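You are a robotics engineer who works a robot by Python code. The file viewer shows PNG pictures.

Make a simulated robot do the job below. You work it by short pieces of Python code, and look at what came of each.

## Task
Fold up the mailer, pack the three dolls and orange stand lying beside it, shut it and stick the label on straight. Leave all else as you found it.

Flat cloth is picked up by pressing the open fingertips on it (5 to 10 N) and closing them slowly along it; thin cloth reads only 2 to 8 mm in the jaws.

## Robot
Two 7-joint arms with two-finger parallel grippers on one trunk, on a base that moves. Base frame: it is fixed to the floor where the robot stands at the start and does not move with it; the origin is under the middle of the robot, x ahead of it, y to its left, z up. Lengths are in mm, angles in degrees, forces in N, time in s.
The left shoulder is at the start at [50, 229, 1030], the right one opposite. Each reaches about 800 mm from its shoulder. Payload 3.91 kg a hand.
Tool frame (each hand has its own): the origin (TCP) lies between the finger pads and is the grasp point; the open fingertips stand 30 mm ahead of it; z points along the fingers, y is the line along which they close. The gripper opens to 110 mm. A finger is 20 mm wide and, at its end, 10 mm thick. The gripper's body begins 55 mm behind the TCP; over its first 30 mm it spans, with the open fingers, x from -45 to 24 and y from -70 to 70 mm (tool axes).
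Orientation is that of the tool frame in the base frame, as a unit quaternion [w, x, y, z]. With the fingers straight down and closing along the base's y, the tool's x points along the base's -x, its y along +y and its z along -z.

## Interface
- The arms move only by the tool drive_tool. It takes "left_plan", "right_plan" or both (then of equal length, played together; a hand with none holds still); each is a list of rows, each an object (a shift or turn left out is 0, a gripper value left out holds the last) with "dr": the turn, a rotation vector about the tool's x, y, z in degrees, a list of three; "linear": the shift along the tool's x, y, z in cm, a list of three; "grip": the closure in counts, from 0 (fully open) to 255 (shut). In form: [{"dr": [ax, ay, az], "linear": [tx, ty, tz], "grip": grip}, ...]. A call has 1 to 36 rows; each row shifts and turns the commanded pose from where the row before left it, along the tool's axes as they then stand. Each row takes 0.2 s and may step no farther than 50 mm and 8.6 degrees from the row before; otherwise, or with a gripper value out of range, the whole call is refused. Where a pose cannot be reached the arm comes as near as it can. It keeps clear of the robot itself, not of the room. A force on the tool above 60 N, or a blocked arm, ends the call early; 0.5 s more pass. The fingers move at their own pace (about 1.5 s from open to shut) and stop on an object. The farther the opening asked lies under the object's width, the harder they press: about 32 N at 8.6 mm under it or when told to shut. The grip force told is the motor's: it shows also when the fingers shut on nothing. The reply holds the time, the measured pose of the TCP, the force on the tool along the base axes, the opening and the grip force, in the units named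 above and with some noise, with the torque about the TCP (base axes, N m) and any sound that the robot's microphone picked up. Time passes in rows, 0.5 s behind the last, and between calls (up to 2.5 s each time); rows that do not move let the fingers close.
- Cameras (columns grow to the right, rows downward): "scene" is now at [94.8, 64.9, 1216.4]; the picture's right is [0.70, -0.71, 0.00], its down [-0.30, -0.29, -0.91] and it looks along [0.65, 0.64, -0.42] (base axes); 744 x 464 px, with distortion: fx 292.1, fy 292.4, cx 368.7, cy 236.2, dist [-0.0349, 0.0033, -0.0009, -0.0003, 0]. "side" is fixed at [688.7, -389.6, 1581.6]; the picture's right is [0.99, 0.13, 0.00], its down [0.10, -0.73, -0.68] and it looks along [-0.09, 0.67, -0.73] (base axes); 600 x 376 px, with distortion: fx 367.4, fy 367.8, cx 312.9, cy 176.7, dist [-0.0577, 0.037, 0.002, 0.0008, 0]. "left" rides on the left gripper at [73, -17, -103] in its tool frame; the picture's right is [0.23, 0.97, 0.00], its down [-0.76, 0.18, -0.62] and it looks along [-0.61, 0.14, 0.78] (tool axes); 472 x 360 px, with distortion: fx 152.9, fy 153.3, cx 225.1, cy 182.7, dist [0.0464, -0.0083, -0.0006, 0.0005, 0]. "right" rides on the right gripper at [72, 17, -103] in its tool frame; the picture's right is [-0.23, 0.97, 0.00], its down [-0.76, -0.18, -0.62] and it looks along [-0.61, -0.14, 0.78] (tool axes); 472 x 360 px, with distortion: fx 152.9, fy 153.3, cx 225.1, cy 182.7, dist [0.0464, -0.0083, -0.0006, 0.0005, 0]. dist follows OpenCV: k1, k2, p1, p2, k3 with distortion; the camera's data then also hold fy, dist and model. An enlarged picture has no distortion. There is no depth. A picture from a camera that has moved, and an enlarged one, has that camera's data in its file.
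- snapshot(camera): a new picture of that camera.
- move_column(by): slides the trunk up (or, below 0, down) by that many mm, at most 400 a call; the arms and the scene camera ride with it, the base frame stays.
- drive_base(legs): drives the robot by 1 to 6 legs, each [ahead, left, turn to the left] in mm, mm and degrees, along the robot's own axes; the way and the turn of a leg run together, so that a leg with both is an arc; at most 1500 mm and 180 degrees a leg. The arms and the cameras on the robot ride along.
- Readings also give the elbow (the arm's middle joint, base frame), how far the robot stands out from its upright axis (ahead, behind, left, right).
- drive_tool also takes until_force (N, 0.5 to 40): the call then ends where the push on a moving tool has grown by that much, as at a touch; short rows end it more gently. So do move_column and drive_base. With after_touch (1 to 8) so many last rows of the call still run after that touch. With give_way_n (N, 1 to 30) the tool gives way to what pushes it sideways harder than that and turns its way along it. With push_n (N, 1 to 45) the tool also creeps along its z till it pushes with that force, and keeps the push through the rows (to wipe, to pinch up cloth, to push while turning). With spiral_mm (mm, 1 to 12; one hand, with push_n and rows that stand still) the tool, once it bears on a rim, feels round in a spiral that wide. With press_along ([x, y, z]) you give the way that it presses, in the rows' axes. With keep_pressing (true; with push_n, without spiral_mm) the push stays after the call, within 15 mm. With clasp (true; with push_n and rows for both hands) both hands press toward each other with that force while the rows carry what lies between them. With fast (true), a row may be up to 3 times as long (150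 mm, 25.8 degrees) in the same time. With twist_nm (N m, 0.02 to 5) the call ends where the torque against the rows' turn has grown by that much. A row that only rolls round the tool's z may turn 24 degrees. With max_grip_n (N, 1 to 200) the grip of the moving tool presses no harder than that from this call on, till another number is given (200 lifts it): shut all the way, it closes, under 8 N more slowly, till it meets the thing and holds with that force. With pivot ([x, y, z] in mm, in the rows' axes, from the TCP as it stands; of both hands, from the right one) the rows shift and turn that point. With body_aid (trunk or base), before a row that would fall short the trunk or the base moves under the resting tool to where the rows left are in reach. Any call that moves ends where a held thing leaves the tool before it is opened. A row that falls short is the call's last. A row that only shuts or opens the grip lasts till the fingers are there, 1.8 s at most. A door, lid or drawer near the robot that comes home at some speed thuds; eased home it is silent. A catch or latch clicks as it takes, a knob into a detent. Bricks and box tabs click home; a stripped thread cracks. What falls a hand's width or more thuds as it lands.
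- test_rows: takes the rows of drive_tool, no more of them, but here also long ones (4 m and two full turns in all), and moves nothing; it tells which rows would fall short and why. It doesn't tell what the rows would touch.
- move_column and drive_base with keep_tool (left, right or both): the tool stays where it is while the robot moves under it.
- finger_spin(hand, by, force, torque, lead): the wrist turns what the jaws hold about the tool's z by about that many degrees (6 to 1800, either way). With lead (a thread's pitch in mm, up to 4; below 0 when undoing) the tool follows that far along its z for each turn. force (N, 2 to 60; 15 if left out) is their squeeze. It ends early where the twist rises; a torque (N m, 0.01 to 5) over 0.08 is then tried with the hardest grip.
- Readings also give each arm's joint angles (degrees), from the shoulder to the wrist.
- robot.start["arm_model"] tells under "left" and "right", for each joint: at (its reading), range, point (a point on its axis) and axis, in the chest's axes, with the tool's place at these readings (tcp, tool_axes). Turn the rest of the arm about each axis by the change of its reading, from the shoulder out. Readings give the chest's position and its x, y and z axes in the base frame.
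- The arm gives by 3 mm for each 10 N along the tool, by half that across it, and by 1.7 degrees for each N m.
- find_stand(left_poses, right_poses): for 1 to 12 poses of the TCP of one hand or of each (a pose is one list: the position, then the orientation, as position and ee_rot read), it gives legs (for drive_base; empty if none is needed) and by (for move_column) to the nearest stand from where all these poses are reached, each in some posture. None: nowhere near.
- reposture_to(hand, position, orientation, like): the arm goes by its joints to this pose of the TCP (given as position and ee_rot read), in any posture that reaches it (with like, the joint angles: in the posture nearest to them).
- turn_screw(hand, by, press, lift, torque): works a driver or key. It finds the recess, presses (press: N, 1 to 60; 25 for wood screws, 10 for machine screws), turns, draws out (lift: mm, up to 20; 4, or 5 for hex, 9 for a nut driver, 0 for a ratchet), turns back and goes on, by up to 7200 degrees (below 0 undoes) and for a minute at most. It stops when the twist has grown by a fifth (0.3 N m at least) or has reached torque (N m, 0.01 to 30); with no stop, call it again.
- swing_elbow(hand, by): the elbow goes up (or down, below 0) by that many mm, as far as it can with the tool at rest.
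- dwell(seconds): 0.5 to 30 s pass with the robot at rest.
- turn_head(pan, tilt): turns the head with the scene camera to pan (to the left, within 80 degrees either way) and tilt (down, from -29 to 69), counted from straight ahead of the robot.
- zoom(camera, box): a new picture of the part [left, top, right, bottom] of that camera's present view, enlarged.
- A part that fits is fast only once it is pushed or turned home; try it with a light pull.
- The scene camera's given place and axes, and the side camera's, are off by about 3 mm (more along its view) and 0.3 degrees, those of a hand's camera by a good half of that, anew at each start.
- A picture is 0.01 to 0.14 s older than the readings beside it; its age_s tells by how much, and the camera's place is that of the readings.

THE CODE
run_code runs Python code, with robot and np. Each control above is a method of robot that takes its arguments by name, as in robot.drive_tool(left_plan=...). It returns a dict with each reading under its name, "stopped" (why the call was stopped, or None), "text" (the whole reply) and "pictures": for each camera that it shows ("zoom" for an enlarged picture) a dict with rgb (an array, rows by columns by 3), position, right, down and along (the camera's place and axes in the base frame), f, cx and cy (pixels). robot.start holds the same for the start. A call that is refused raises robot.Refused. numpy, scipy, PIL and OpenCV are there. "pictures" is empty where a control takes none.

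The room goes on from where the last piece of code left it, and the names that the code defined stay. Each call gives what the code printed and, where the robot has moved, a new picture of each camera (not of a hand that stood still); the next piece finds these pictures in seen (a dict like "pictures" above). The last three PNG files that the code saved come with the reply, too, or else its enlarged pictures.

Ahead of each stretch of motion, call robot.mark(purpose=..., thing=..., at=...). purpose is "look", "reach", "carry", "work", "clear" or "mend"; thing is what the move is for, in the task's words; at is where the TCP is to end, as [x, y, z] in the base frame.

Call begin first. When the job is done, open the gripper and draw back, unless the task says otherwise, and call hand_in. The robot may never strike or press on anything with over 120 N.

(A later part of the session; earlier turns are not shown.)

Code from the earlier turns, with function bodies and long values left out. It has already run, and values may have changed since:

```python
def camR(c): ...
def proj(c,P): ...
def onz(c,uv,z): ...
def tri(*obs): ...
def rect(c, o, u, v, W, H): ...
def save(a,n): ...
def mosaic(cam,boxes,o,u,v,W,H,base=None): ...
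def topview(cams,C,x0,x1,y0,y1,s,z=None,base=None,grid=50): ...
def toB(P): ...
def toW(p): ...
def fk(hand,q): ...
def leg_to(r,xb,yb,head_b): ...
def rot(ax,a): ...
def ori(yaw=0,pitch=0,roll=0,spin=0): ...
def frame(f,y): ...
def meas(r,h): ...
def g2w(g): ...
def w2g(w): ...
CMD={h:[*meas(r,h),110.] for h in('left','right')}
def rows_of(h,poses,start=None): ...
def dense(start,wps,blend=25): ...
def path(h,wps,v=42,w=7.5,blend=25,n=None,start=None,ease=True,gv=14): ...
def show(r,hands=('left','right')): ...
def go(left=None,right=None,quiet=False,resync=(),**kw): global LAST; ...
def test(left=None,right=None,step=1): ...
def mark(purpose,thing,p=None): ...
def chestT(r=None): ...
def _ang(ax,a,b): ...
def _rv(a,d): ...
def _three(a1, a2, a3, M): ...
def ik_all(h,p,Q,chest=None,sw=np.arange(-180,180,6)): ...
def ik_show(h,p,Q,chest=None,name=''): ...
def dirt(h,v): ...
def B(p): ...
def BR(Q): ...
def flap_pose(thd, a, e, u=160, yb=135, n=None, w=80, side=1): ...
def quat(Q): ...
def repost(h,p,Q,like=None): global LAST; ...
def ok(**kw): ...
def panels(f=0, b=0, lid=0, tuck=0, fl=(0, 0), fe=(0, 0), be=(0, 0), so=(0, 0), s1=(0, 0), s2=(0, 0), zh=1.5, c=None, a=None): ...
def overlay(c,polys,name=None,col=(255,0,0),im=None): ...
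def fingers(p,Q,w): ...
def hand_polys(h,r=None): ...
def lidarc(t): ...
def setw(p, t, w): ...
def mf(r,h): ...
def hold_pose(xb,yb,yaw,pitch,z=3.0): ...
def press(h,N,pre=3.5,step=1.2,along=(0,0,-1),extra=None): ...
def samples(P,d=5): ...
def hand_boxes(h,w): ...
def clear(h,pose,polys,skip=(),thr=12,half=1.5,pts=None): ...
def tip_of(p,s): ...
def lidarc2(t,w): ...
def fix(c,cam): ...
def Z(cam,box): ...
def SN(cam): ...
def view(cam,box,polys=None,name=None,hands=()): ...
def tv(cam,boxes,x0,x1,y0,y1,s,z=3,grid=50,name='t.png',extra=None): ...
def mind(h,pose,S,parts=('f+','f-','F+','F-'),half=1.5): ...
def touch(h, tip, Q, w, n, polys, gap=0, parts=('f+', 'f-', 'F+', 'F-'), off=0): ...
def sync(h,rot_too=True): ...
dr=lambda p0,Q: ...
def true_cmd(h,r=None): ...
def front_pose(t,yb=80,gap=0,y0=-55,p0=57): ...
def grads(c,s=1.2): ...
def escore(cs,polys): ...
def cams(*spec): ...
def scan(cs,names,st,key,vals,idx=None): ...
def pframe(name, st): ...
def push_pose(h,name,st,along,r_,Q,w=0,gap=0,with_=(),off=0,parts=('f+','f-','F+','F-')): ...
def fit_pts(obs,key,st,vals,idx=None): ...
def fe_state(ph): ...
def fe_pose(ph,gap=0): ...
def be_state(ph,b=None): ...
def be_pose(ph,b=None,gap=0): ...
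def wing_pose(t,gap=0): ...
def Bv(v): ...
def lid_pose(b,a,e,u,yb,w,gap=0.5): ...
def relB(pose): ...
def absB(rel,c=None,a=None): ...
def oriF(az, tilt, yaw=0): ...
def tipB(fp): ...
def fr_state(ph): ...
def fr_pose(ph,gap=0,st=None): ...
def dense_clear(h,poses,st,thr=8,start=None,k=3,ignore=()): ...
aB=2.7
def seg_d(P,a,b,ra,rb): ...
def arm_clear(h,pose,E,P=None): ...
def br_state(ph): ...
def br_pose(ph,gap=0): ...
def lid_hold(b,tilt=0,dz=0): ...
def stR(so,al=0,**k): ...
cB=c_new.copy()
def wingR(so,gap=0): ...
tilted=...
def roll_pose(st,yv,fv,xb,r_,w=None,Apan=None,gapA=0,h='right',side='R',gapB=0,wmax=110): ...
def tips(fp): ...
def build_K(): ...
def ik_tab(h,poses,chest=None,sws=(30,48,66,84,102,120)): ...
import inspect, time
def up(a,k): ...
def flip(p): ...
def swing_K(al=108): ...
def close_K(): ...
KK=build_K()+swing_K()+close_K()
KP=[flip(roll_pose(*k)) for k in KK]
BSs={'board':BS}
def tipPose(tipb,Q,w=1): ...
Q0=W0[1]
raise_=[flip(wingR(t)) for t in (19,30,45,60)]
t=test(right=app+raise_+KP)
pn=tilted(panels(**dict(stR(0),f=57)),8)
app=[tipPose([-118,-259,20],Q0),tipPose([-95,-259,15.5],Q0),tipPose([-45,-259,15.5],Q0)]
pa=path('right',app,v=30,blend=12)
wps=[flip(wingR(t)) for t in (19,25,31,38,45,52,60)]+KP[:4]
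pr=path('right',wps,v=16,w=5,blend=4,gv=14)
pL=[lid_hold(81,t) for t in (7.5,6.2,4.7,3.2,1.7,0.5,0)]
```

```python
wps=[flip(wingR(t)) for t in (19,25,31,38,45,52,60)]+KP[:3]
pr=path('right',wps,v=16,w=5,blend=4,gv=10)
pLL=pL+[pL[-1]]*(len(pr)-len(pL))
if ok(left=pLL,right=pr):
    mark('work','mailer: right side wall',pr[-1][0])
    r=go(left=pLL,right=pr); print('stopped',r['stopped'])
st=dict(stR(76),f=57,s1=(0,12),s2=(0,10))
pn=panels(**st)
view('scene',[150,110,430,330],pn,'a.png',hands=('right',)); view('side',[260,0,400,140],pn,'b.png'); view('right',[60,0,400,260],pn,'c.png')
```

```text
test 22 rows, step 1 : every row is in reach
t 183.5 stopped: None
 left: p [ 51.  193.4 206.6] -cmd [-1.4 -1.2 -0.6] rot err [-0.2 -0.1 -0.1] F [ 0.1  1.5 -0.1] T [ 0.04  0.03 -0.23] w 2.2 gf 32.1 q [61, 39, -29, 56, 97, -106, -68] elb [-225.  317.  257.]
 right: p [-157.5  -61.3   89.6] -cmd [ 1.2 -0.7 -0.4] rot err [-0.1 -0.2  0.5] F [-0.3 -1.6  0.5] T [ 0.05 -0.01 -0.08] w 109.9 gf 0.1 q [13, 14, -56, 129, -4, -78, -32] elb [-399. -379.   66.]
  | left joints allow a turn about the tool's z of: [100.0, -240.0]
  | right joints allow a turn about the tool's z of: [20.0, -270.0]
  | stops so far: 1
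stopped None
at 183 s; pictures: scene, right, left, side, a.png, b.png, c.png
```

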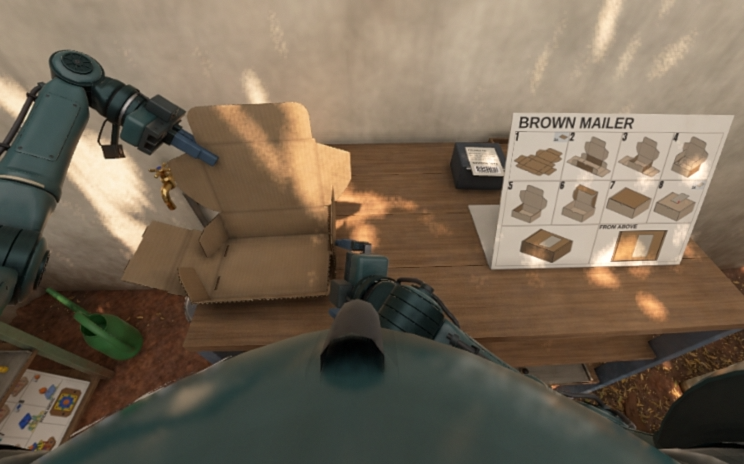

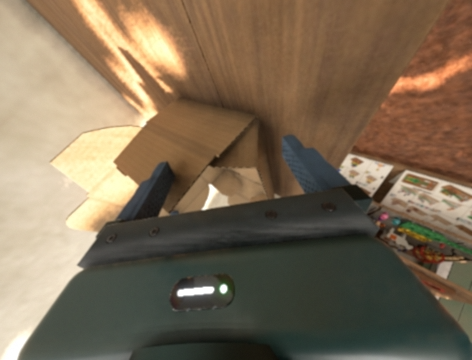

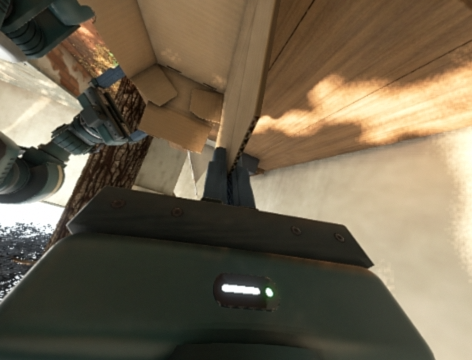

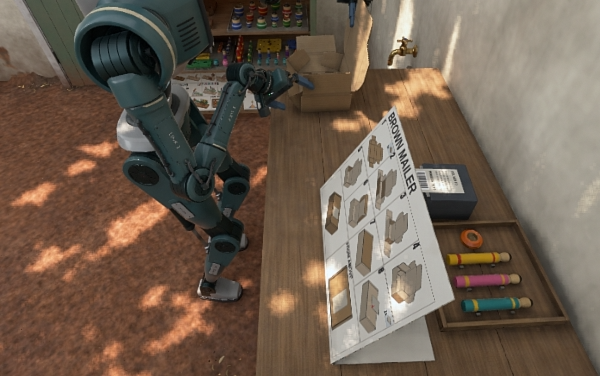

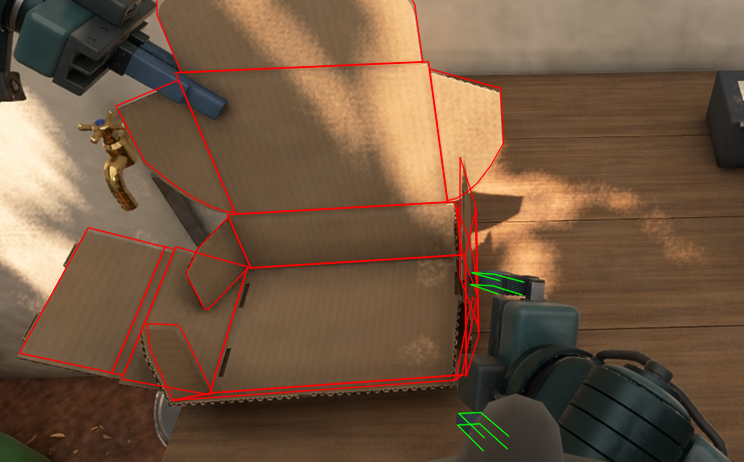

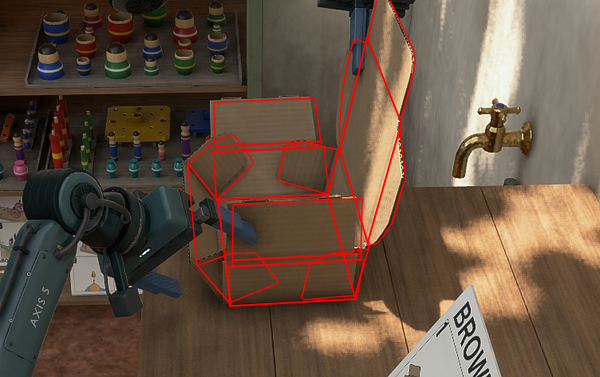

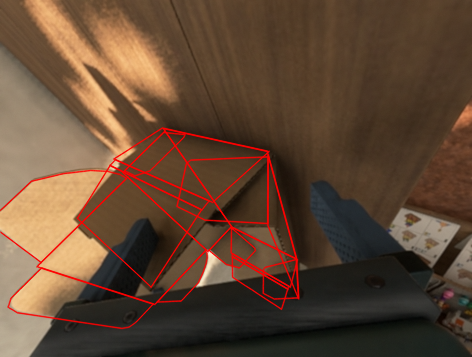

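```python
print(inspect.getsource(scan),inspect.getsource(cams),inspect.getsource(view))
cs=cams(('scene',[150,150,400,330]),('side',[270,20,390,130]),('right',[120,60,360,240]))
st=dict(stR(80),f=52,s1=(0,8),s2=(0,6),so=(36,80))
print(scan(cs,['front','feL','feR'],st,'f',np.arange(42,64,2)))
print(scan(cs,['soR'],st,'so',np.arange(70,92,2),1))
save(Z('right',[170,90,330,210])['rgb'],'a.png'); save(Z('side',[280,45,370,120])['rgb'],'b.png'); save(Z('scene',[280,180,400,310])['rgb'],'c.png')
```

```text
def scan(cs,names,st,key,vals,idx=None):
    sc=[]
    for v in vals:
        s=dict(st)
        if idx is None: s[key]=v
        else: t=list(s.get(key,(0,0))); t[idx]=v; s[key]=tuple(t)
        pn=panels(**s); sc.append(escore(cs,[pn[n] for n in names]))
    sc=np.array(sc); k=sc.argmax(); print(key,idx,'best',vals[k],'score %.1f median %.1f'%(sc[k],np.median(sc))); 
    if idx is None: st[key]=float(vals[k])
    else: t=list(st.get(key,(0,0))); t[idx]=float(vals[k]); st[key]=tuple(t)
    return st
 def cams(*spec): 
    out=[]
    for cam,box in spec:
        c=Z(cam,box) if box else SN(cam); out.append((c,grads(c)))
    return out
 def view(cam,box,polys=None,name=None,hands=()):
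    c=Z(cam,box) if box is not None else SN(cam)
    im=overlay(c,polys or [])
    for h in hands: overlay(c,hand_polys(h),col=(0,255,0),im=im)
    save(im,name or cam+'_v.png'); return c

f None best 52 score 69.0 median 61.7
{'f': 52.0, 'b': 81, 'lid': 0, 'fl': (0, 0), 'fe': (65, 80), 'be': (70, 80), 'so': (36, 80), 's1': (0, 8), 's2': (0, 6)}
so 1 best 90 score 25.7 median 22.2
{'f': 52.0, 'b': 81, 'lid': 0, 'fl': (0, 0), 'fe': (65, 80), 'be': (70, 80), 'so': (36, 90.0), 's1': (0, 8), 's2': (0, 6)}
at 183 s; pictures: a.png, b.png, c.png
```

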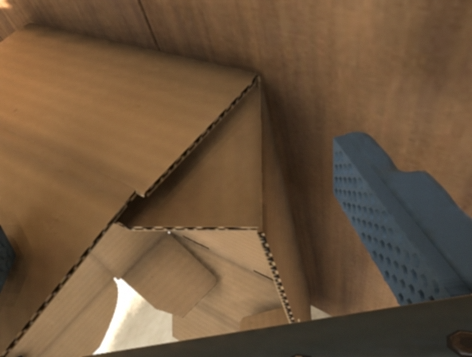

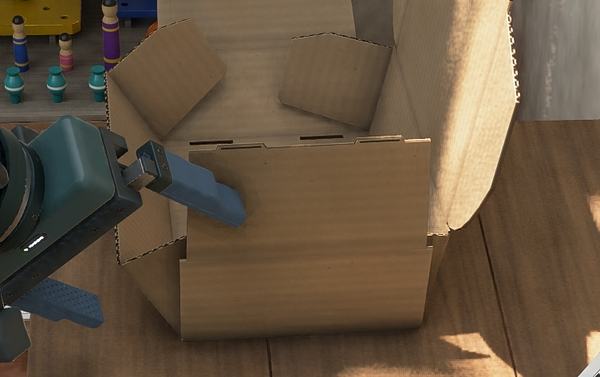

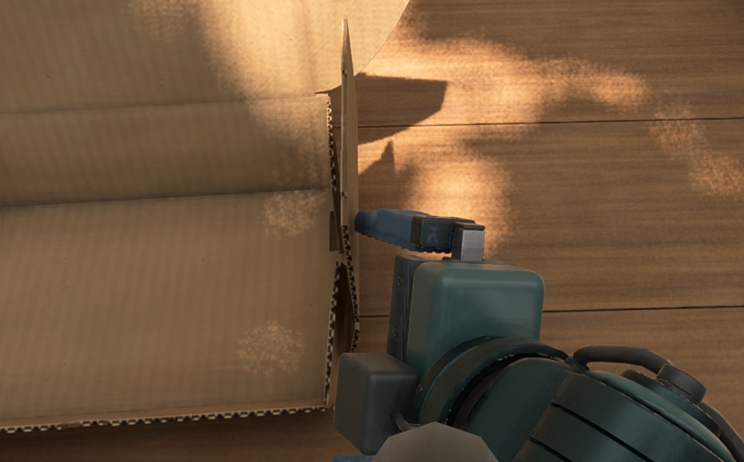

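```python
pr=path('right',KP[3:6],v=12,w=4,blend=4,gv=8)
print(len(pr),[tips(p)[0] for p in pr])
if ok(right=pr):
    mark('work','mailer: front wall',pr[-1][0])
    r=go(right=pr+[pr[-1]]*2); print('stopped',r['stopped']); print(mf(r,'right'),mf(r,'left'))
st=dict(stR(90),f=84,so=(36,90))
pn=panels(**st)
view('scene',[150,110,430,330],pn,'a.png',hands=('right',)); view('side',[260,0,400,140],pn,'b.png'); view('right',[60,0,400,260],pn,'c.png')
```

```text
7 [[-132, -119, 34], [-131, -109, 35], [-129, -98, 37], [-119, -95, 41], [-106, -96, 46], [-90, -98, 49], [-83, -99, 50]]
test 7 rows, step 1 : every row is in reach
t 185.7 stopped: None
 left: p [ 52.2 192.7 206.6] -cmd [-0.2 -1.9 -0.6] rot err [-1.  -0.3 -0.2] F [1.4 1.2 0.6] T [-0.03 -0.23  0.16] w 2.2 gf 31.9 q [61, 39, -28, 57, 97, -105, -68] elb [-227.  320.  255.]
 right: p [-125.6  -39.4   97.4] -cmd [ 0.5 -1.3  0.1] rot err [-0.6  0.   0.5] F [-1.4 -0.9 -0.8] T [ 0.04  0.07 -0.01] w 88.8 gf 0.7 q [11, 8, -57, 122, -17, -71, -23] elb [-403. -344.   60.]
  | left_mean force: [1.13, 0.93, 0.09]
  | right_mean force: [-1.42, -0.85, -0.46]
  | right joints allow a turn about the tool's z of: [10.0, -270.0]
  | stops so far: 1
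stopped None
[-1.55 -0.59 -0.46] [1.28 0.72 0.09]
at 186 s; pictures: scene, right, side, a.png, b.png, c.png
```

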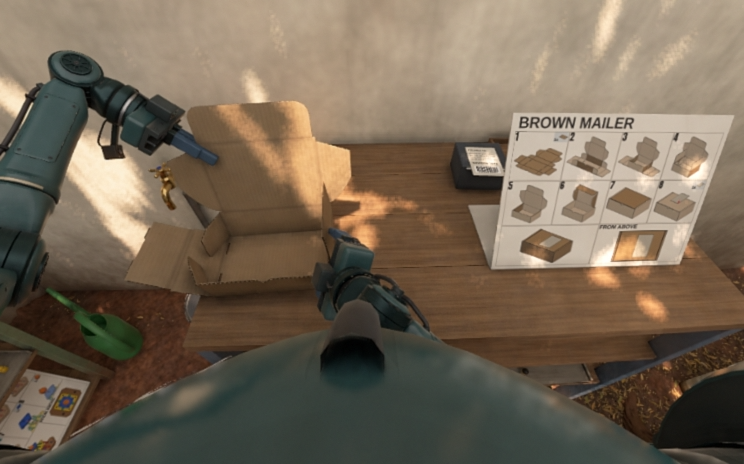

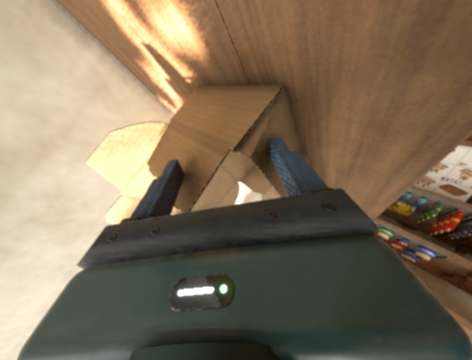

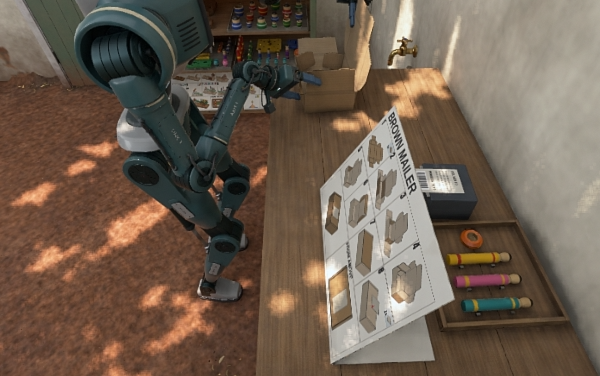

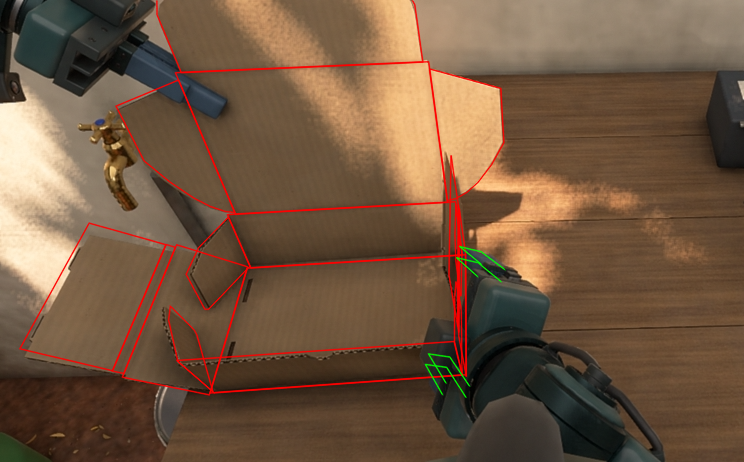

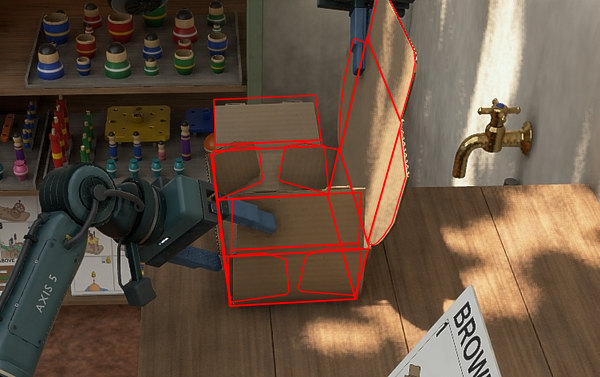

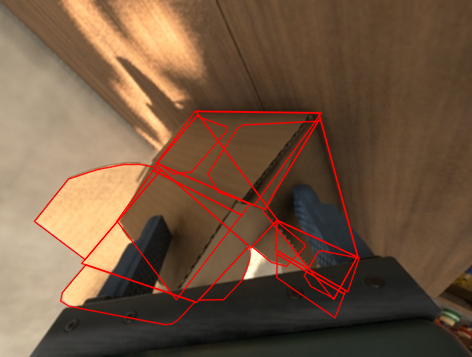

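```python
cs=cams(('scene',[160,170,360,310]),('side',[280,30,380,125]),('right',[130,60,330,220]))
def fit_box(cs,names,st,dxs=np.arange(-3,10,1.5),dys=np.arange(-4.5,5,1.5),das=np.arange(-2,3.1,0.75)):
    best=[]
    for dx in dxs:
        for dy in dys:
            for da in das:
                pn=panels(**st,c=cB+[dx,dy,0],a=aB+da); best.append((escore(cs,[pn[n] for n in names]),dx,dy,da))
    best.sort(reverse=True); return np.round(best[:4],1)
st=dict(stR(88),f=79,b=84,so=(33,87),s1=(0,6),s2=(0,4))
print(fit_box(cs,['base','soR','soL'],st))
save(Z('right',[170,70,330,210])['rgb'],'a.png'); save(Z('side',[280,45,370,120])['rgb'],'b.png'); save(Z('scene',[170,180,370,310])['rgb'],'c.png')
```

```text
[[101.    4.5   1.5   1. ]
 [100.3   4.5   1.5   0.2]
 [ 99.5   4.5   3.    0.2]
 [ 98.7   4.5   0.    0.2]]
at 186 s; pictures: a.png, b.png, c.png
```

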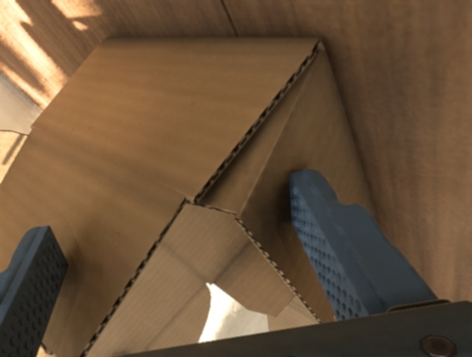

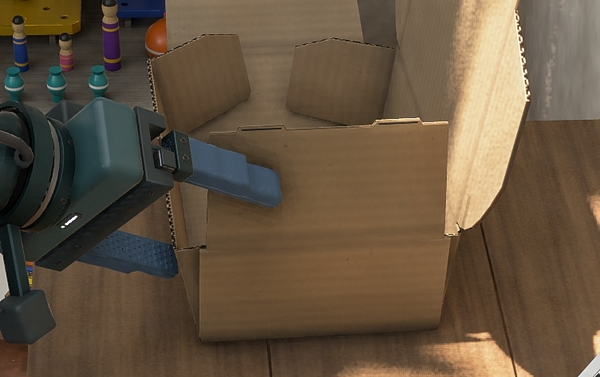

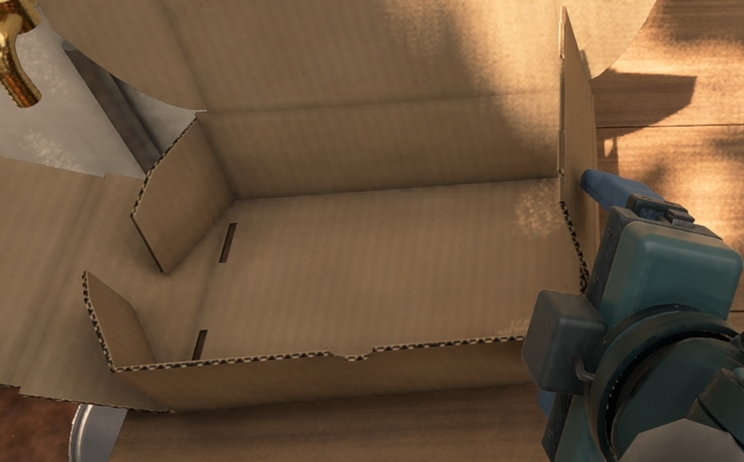

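```python
cB_hold,aB_hold=cB.copy(),aB
cB=np.array([-46.3,90.7,0]); aB=3.4
KK2=[(stR(90,3,f=86.5),(0.60,-0.34,0.72),(0.79,0.33,-0.52),-25,37,None,['front']),
   (stR(90,22,f=87),(0.62,-0.16,0.77),(0.77,0.3,-0.56),-22,40,None,['front']),
   (stR(90,45,f=87),(0.66,0.02,0.75),(0.73,0.25,-0.64),-20,43,None,['front']),
   (stR(90,70,f=87),(0.76,0.16,0.63),(0.63,0.2,-0.75),-18,44,None,['front']),
   (stR(90,90,f=87),(0.86,0.22,0.46),(0.45,0.2,-0.87),-18,44,None,['front']),
   (stR(90,106,f=87),(0.90,0.24,0.36),(0.33,0.15,-0.93),-18,44,None,['front'])]
KP2=[flip(roll_pose(*k)) for k in KK2]
for k,p in zip(KK2,KP2):
    st=dict(k[0]); st['b']=85; print(round(p[2],1),tips(p),clear('right',p,panels(**st),thr=10))
print('now',tips(tuple(CMD['right'])))
pr=[KP2[0]]+path('right',KP2[1:],v=10,w=4.5,blend=4,gv=8,start=KP2[0])
print(len(pr),[round(p[2],1) for p in pr]); print(ok(right=pr))
```

```text
87.6 [[-81, -97, 51], [-28, -127, 115]] {'f+:front': 0.2, 'f+:feR': 7.6, 'f-:inR': 0.5, 'F-:inR': 9.0}
89.9 [[-81, -97, 49], [-25, -111, 118]] {'f+:front': -0.0, 'f+:feR': 7.6, 'f-:inR': 0.6}
88.1 [[-81, -93, 47], [-23, -92, 113]] {'f+:front': 0.4, 'f-:inR': 1.0}
79.1 [[-82, -87, 46], [-22, -75, 96]] {'f+:front': 0.3, 'f-:inR': -0.4}
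70.0 [[-82, -84, 47], [-22, -69, 79]] {'f+:front': 0.5, 'F+:front': 9.9, 'f-:inR': 0.4}
66.2 [[-82, -84, 44], [-23, -68, 68]] {'f+:front': 1.0, 'F+:front': 7.7, 'f-:inR': -0.1}
now [[-90, -99, 50], [-37, -130, 114]]
14 [np.float64(87.6), 88.0, 88.9, 89.9, 89.2, 88.4, 86.6, 83.4, 80.2, 76.9, 73.5, 70.1, 67.5, 66.2]
test 14 rows, step 1 : every row is in reach
True
at 186 s; pictures: scene, side
```

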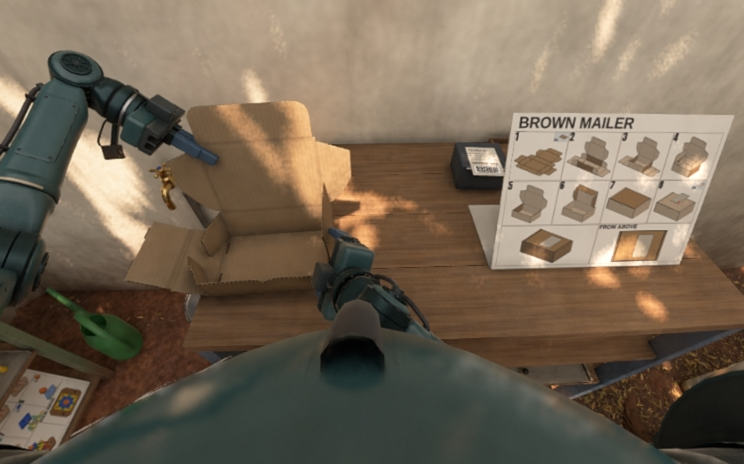

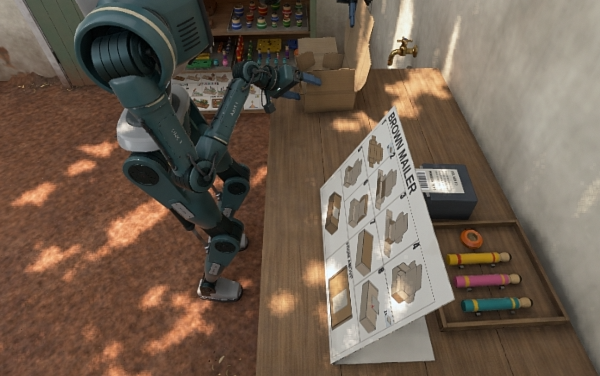

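```python
mark('work','mailer: right inner wall',pr[-1][0])
r=go(right=pr[:7]); print('stopped',r['stopped']); print(mf(r,'right'),mf(r,'left'),tips(tuple(CMD['right'])))
st=dict(stR(90,52),f=87,b=86); pn=panels(**st)
view('scene',[170,150,410,310],pn,'a.png'); view('side',[270,30,380,125],pn,'b.png'); save(Z('right',[130,50,330,210])['rgb'],'c.png')
```

```text
t 187.8 stopped: None
 left: p [ 51.8 193.2 207.7] -cmd [-0.6 -1.4  0.5] rot err [-1.1 -0.1 -0.1] F [1.9 2.6 1.1] T [-0.03 -0.37  0.2 ] w 2.2 gf 32.0 q [61, 39, -28, 57, 97, -105, -68] elb [-227.  320.  255.]
 right: p [-113.7  -12.4   98.8] -cmd [ 0.1 -1.   0.2] rot err [-0.2  0.1  0.5] F [-2.  -1.9  0.6] T [ 0.03  0.05 -0.07] w 87.1 gf 1.8 q [24, 2, -61, 114, -8, -87, -40] elb [-337. -315.   77.]
  | right joints allow a turn about the tool's z of: [20.0, -240.0]
  | stops so far: 1
stopped None
Traceback (most recent call last):
  File "code91", line 3, in <module>
    r=go(right=pr[:7]); print('stopped',r['stopped']); print(mf(r,'right'),mf(r,'left'),tips(tuple(CMD['right'])))
                                                             ~~^^^^^^^^^^^
  File "code30", line 2, in mf
    def mf(r,h): return (RT.T@np.array(r[h+'_mean force'])).round(2)
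                                       ~^^^^^^^^^^^^^^^^^
KeyError: 'right_mean force'
at 188 s; pictures: scene, right, side
```

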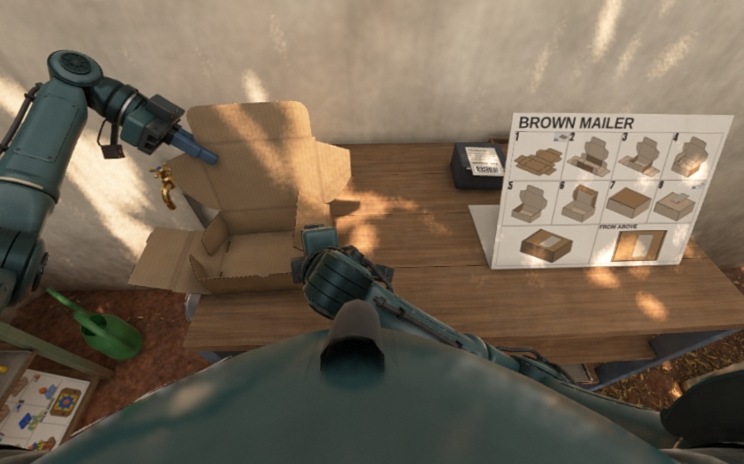

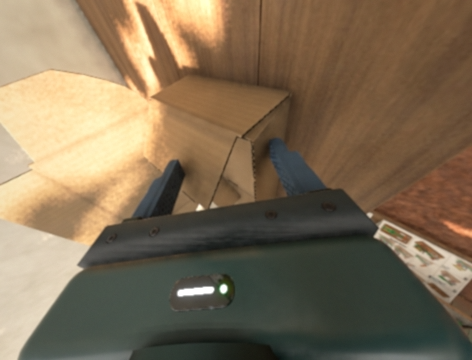

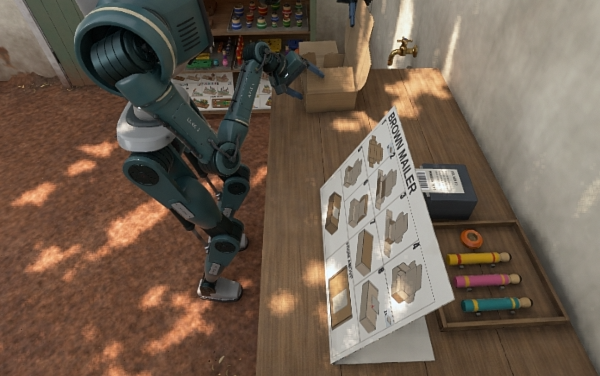

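```python
st=dict(stR(90,52),f=84,b=86); pn=panels(**st)
view('scene',[170,150,410,310],pn,'a.png'); save(Z('side',[280,35,370,120])['rgb'],'b.png'); save(Z('right',[130,60,330,210])['rgb'],'c.png')
cs=cams(('scene',[160,170,360,310]),('side',[280,30,380,125]),('right',[130,60,330,220]))
print(fit_box(cs,['base','soR','soL'],st,dxs=np.arange(-3,8,1.5),dys=np.arange(-3,8,1.5)))
```

```text
[[94.5  3.   0.  -0.5]
 [93.7  1.5  0.   0.2]
 [93.2  3.  -1.5 -0.5]
 [92.   3.   0.   0.2]]
at 188 s; pictures: a.png, b.png, c.png
```

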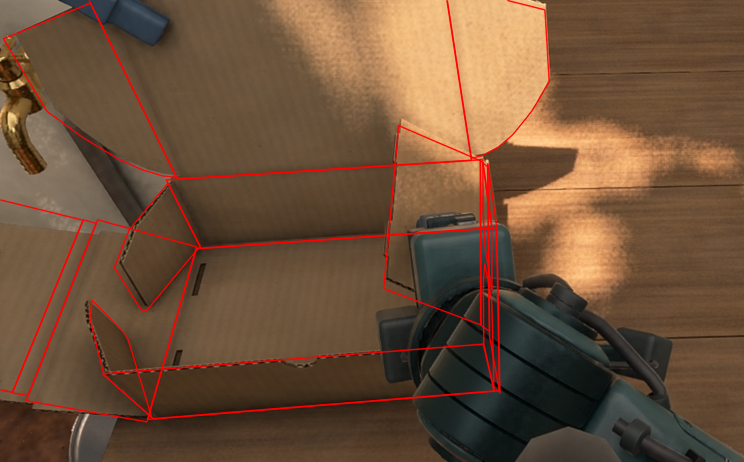

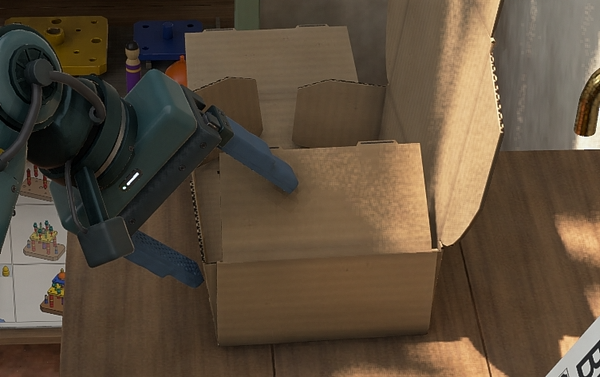

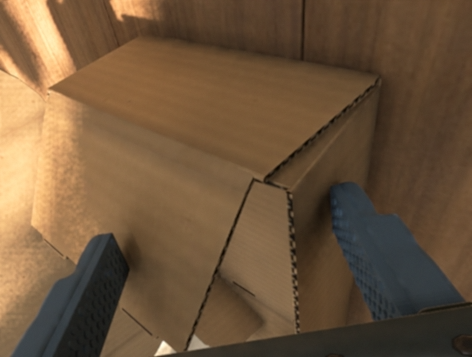

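```python
cB=np.array([-43.0,90.7,0]); aB=3.2
KP2=[flip(roll_pose(*k)) for k in KK2]
pr=path('right',KP2[3:],v=10,w=4.5,blend=4,gv=8)
print(len(pr),[round(p[2],1) for p in pr])
if ok(right=pr):
    r=go(right=pr+[pr[-1]]*2); print('stopped',r['stopped']); print(mf(r,'right'),mf(r,'left'),tips(tuple(CMD['right'])))
st=dict(stR(90,106),f=86,b=88,lid=-6); pn=panels(**st)
view('scene',[170,150,410,310],pn,'a.png'); save(Z('side',[280,35,370,120])['rgb'],'b.png'); view('right',[130,60,330,210],pn,'c.png')
```

```text
8 [85.1, 82.1, 79.1, 76.0, 72.9, 69.8, 67.4, 66.2]
test 8 rows, step 1 : every row is in reach
t 190.3 stopped: None
 left: p [ 51.6 193.2 207.5] -cmd [-0.8 -1.4  0.3] rot err [-1.1 -0.3 -0.1] F [1.1 1.4 0.9] T [ 0.01 -0.32  0.13] w 2.2 gf 32.2 q [61, 39, -28, 57, 97, -105, -68] elb [-227.  320.  255.]
 right: p [-102.1    4.8   83.8] -cmd [-1.4 -1.7  0.2] rot err [-0.4 -0.1 -0.1] F [-0.6 -0.8  0.4] T [ 0.    0.   -0.04] w 67.2 gf 1.8 q [34, -10, -52, 96, 13, -104, -52] elb [-292. -257.  116.]
  | left_mean force: [1.78, 2.03, 1.02]
  | right_mean force: [-0.99, -0.86, 1.64]
  | right joints allow a turn about the tool's z of: [20.0, -170.0]
  | stops so far: 1
stopped None
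[-1.13 -0.67  1.64] [2.11 1.68 1.02] [[-82, -84, 44], [-23, -68, 68]]
at 190 s; pictures: scene, right, side, a.png, b.png, c.png
```

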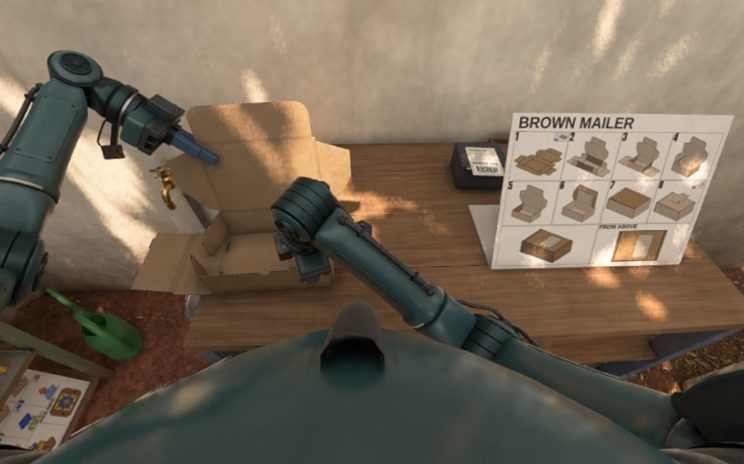

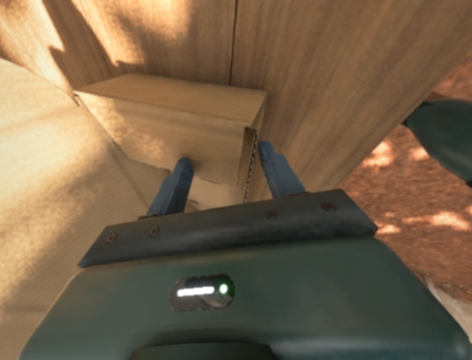

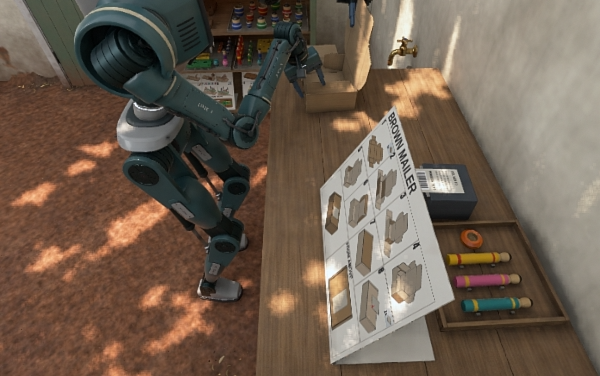

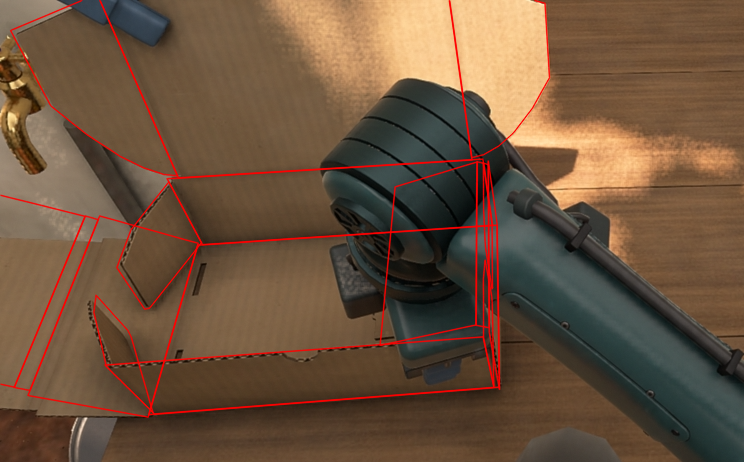

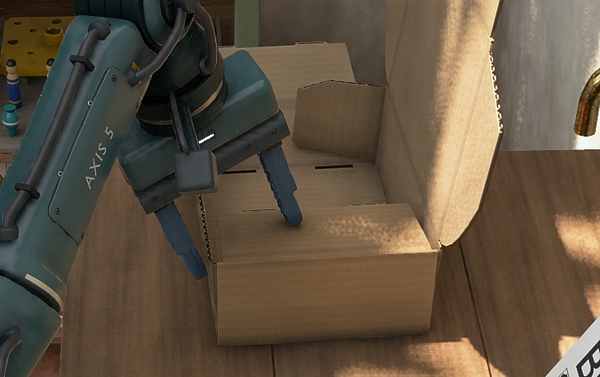

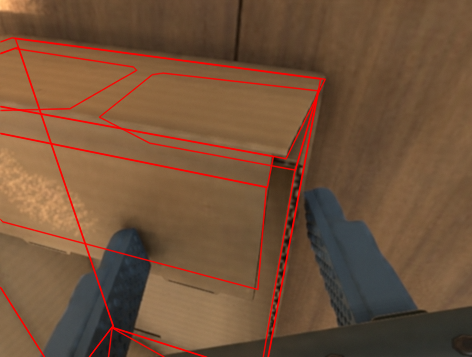

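```python
cB=np.array([-44.0,90.4,0]); aB=3.0
KS=swing_K(110); KC=close_K()
PS=[flip(roll_pose(*k)) for k in KS]; PC=[flip(roll_pose(*k)) for k in KC]
for k,p in zip(KS+KC,PS+PC):
    st=dict(k[0]); st.update(b=88,lid=-7,f=80 if k in KS else 86); print(round(p[2],1),tips(p),{a:b for a,b in clear('right',p,panels(**st),thr=22).items() if a[0] not in 'fF' or b<9})
pr=path('right',PS+[PC[1]],v=12,w=6,blend=5,gv=8)
print(len(pr),[round(p[2]) for p in pr]); print(dense_clear('right',pr,dict(stR(90,110),f=80,b=88,lid=-7),thr=9,ignore=('inR',)))
t=test(right=pr+PC[2:]); print(t['text'])
```

```text
84 [[-98, -99, 35], [-24, -69, 64]] {'f-:inR': -0.1}
Traceback (most recent call last):
  File "code94", line 6, in <module>
    st=dict(k[0]); st.update(b=88,lid=-7,f=80 if k in KS else 86); print(round(p[2],1),tips(p),{a:b for a,b in clear('right',p,panels(**st),thr=22).items() if a[0] not in 'fF' or b<9})
                                                 ^^^^^^^
ValueError: The truth value of an array with more than one element is ambiguous. Use a.any() or a.all()
at 190 s; pictures: none, as the robot has not moved
```

```python
for i,(k,p) in enumerate(zip(KS+KC,PS+PC)):
    st=dict(k[0]); st.update(b=88,lid=-7,f=80 if i<5 else 86); print(round(p[2],1),tips(p),{a:b for a,b in clear('right',p,panels(**st),thr=22).items() if a[0] not in 'fF' or b<9})
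pr=path('right',PS+[PC[1]],v=12,w=6,blend=5,gv=8)
print(len(pr),[round(p[2]) for p in pr]); print(dense_clear('right',pr,dict(stR(90,110),f=80,b=88,lid=-7),thr=9,ignore=('inR',)))
t=test(right=pr+PC[2:]); print(t['text'])
```

```text
84 [[-98, -99, 35], [-24, -69, 64]] {'f-:inR': -0.1}
94 [[-89, -125, 29], [-21, -71, 64]] {'f-:inR': -0.2}
94 [[-65, -143, 26], [-17, -72, 63]] {'f-:inR': -0.2}
86 [[-34, -148, 29], [-13, -72, 63]] {'f-:inR': 0.5}
74 [[-9, -141, 38], [-9, -72, 65]] {'f-:inR': 0.8}
51.3 [[-1, -121, 50], [-6, -72, 66]] {'f+:feR': 3.8, 'f+:beR': 3.8, 'f+:soR': 0.1, 'F+:soR': 8.8, 'f+:spR': 6.5, 'F+:spR': 8.8, 'f-:inR': -0.3}
48.3 [[0, -121, 43], [-3, -74, 56]] {'f+:feR': 4.0, 'f+:beR': 4.0, 'cam:flR': 20.7, 'f+:soR': 0.2, 'F+:soR': 7.5, 'f+:spR': 7.6, 'F+:spR': 7.6, 'f-:inR': 0.9}
41.9 [[1, -121, 37], [-1, -80, 45]] {'f+:feR': 3.8, 'f+:beR': 3.8, 'cam:flR': 20.0, 'f+:soR': 0.1, 'F+:soR': 5.6, 'f+:spR': 8.6, 'F+:spR': 7.0, 'f-:inR': 1.0}
33.8 [[2, -121, 32], [1, -87, 37]] {'f+:feR': 3.9, 'F+:feR': 7.6, 'f+:beR': 3.9, 'F+:beR': 8.4, 'cam:flR': 19.3, 'f+:soR': 0.1, 'F+:soR': 3.8, 'F+:spR': 5.3, 'f-:inR': -0.2}
25.5 [[3, -121, 30], [3, -95, 32]] {'cam:lid': 20.3, 'f+:feR': 3.9, 'F+:feR': 5.7, 'f+:beR': 3.8, 'F+:beR': 6.0, 'cam:flR': 18.8, 'f+:soR': -0.0, 'F+:soR': 1.9, 'F+:spR': 2.8, 'f-:inR': 0.1, 'F-:inR': 6.0}
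18.8 [[4, -121, 29], [4, -102, 30]] {'cam:lid': 18.8, 'f+:feR': 3.8, 'F+:feR': 4.3, 'f+:beR': 3.8, 'F+:beR': 4.3, 'cam:flR': 18.5, 'f+:soR': 0.0, 'F+:soR': 0.5, 'F+:spR': 0.7, 'F-:spR': 6.2, 'f-:inR': 0.0, 'F-:inR': 3.5}
18 [70, 78, 85, 88, 92, 94, 94, 94, 93, 90, 87, 84, 79, 75, 67, 60, 52, 48]
{'f+:front': (-3.1, 0), 'F+:front': (-0.7, 0), 'f+:feR': (4.0, 17), 'f+:soR': (0.2, 17), 'f+:beR': (4.0, 17), 'F+:soR': (7.5, 17), 'f+:spR': (7.6, 17), 'F+:spR': (7.6, 17)}
test 22 rows, step 1 : every row is in reach
every row is in reach
at 190 s; pictures: scene, side
```

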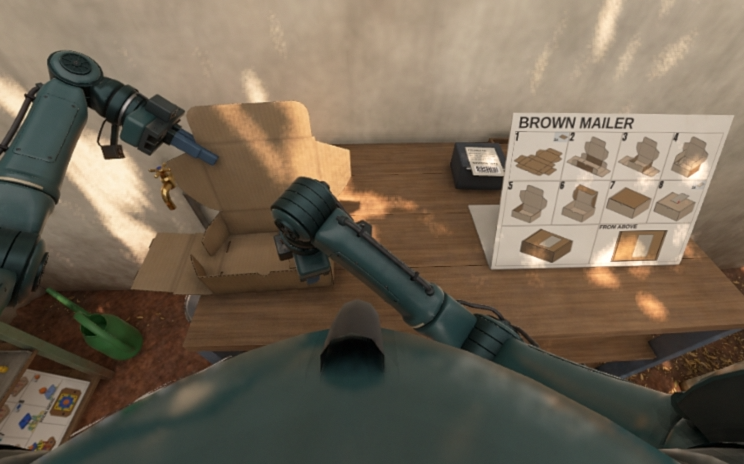

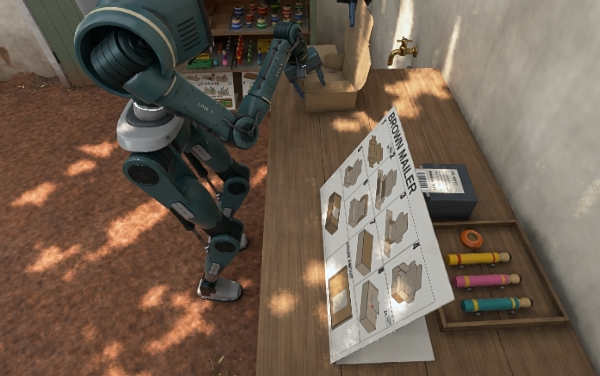

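```python
mark('work','mailer: right inner wall',pr[-1][0])
r=go(right=pr[:13]); print('stopped',r['stopped']); print(tips(tuple(CMD['right'])))
st=dict(stR(90,110),f=84,b=86,lid=-5); pn=panels(**st)
view('scene',[170,150,410,310],pn,'a.png'); view('side',[280,35,370,120],pn,'b.png'); view('right',[110,40,350,220],pn,'c.png')
```

```text
t 193.4 stopped: None
 left: p [ 51.7 193.  206.8] -cmd [-0.7 -1.6 -0.4] rot err [-0.8 -0.3 -0.4] F [1.4 0.4 0. ] T [-0.05 -0.2   0.24] w 2.2 gf 31.6 q [61, 39, -29, 56, 97, -105, -68] elb [-229.  319.  258.]
 right: p [-60.7 -30.4  75.9] -cmd [ 1.3 -1.5  0.1] rot err [ 0.2 -0.4  0.4] F [0.1 0.2 1.7] T [0.11 0.03 0.06] w 79.8 gf 0.1 q [44, 7, -57, 96, 37, -86, -110] elb [-249. -344.  145.]
  | right joints allow a turn about the tool's z of: [100.0, -100.0]
  | stops so far: 1
stopped None
[[-19, -145, 34], [-11, -72, 64]]
at 193 s; pictures: scene, right, side, a.png, b.png, c.png
```

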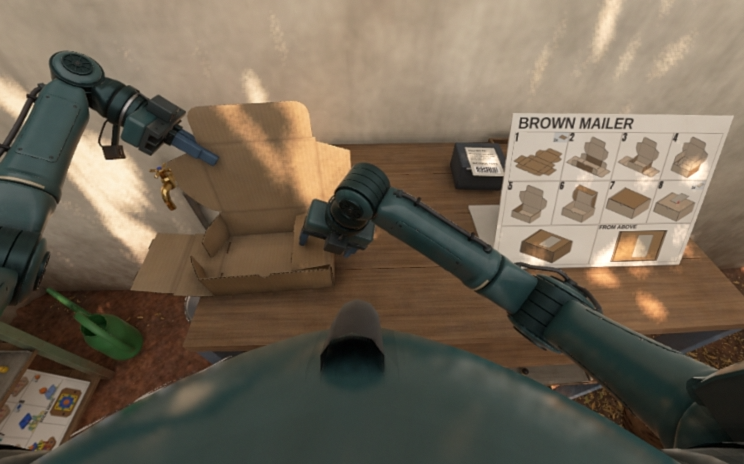

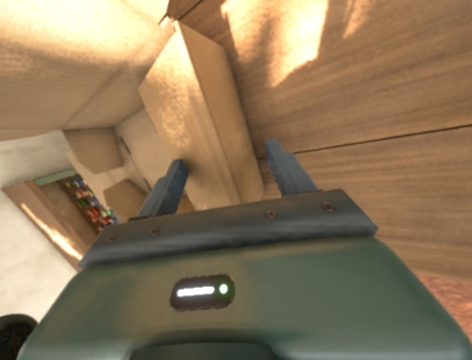

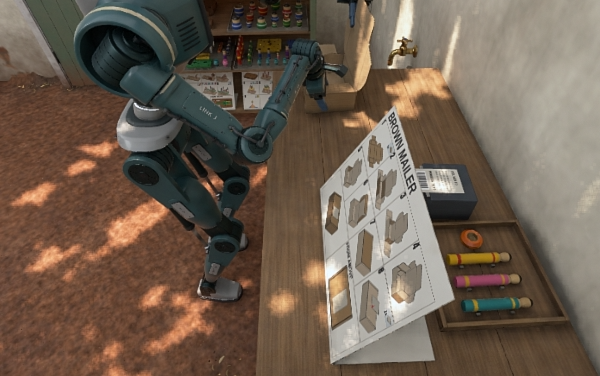

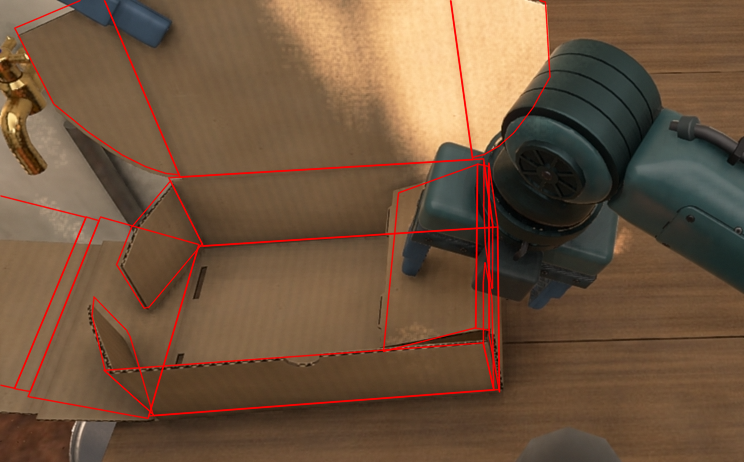

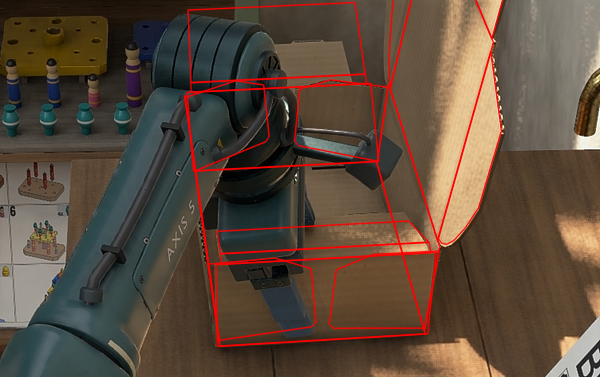

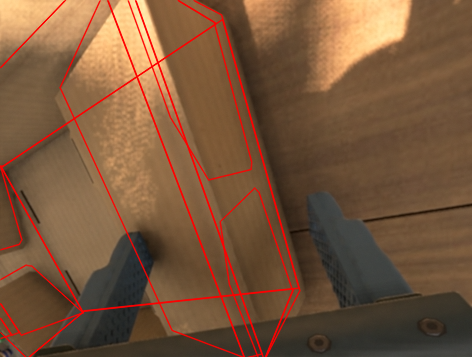

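```python
def close_K(pitch=16):
    out=[]
    for al,rho,rr in((108,19,44),(122,16,44),(136,12,46),(150,8,49),(162,4,52),(171,1,54)):
        Q=rot('y',-pitch)@ori(roll=rho); out.append((stR(90.5,al,f=86,b=86,s1=(0,al/2),s2=(0,al/2)),Q[:,1],Q[:,2],np.interp(al,[108,171],[-6,6]),rr,None,['soR']))
    return out
cB=np.array([-44.5,90.6,0]); aB=3.0
KC=close_K(); PC=[flip(roll_pose(*k)) for k in KC]
for k,p in zip(KC,PC): print(round(p[2],1),tips(p),{a:b for a,b in clear('right',p,panels(**dict(k[0],lid=-5)),thr=18).items() if a[0] not in 'fF' or b<2})
pr=path('right',[PS[4]]+PC[1:],v=10,w=5,blend=4,gv=6)
print(len(pr),[round(p[2]) for p in pr])
def snd(r):
    for l in r['text'].split('\n'):
        if any(k in l.lower() for k in('sound','click','thud','crack','heard')): print('>>',l)
if ok(right=pr):
    r=go(right=pr+[pr[-1]]*2); print('stopped',r['stopped']); snd(r); print(mf(r,'right'),mf(r,'left'))
st=dict(stR(90,171),f=86,b=86,lid=-5,so=(8,90)); pn=panels(**st)
view('scene',[170,150,410,310],pn,'a.png'); save(Z('scene',[270,200,380,300])['rgb'],'b.png'); save(Z('right',[130,40,330,220])['rgb'],'c.png')
```

```text
50.5 [[-1, -120, 52], [-6, -72, 67]] {'f+:soR': 0.1, 'f-:inR': -0.2}
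47.5 [[1, -120, 45], [-3, -75, 57]] {'f+:soR': 0.1, 'f-:inR': 0.9}
43.1 [[2, -120, 37], [0, -78, 46]] {'f+:soR': 0.1, 'f-:inR': 0.0}
36.0 [[4, -120, 30], [2, -85, 34]] {'f+:soR': 0.1, 'f-:inR': 0.2}
27.9 [[5, -120, 24], [4, -93, 25]] {'f+:soR': -0.0, 'f-:inR': 0.6}
20.2 [[6, -120, 20], [6, -100, 20]] {'cam:lid': 17.8, 'cam:flR': 17.5, 'f+:soR': 0.1, 'F+:soR': 0.8, 'F+:spR': 1.4, 'f-:inR': -0.1}
12 [77, 73, 67, 62, 56, 51, 45, 40, 34, 29, 23, 20]
test 12 rows, step 1 : every row is in reach
t 196.3 stopped: None
 left: p [ 50.6 194.7 208.5] -cmd [-1.8  0.1  1.3] rot err [-0.7 -0.1  0.2] F [2.6 2.3 0. ] T [ 0.09 -0.36  0.27] w 2.2 gf 31.6 q [61, 39, -29, 56, 97, -105, -68] elb [-225.  318.  258.]
 right: p [-42.4 -19.   56.8] -cmd [-1.5  1.3  8. ] rot err [ 0.9 -0.3  0.1] F [-4.9  1.3 16.4] T [ 0.17  0.13 -0.03] w 24.1 gf 14.0 q [54, -2, -67, 80, 35, -94, -118] elb [-219. -294.  185.]
  | left_mean force: [2.2, 2.36, 0.03]
  | right_mean force: [-4.81, 0.86, 16.55]
  | right joints allow a turn about the tool's z of: [150.0, -70.0]
  | stops so far: 1
stopped None
[-4.58  1.7  16.55] [2.58 1.93 0.03]
at 196 s; pictures: scene, right, side, a.png, b.png, c.png
```

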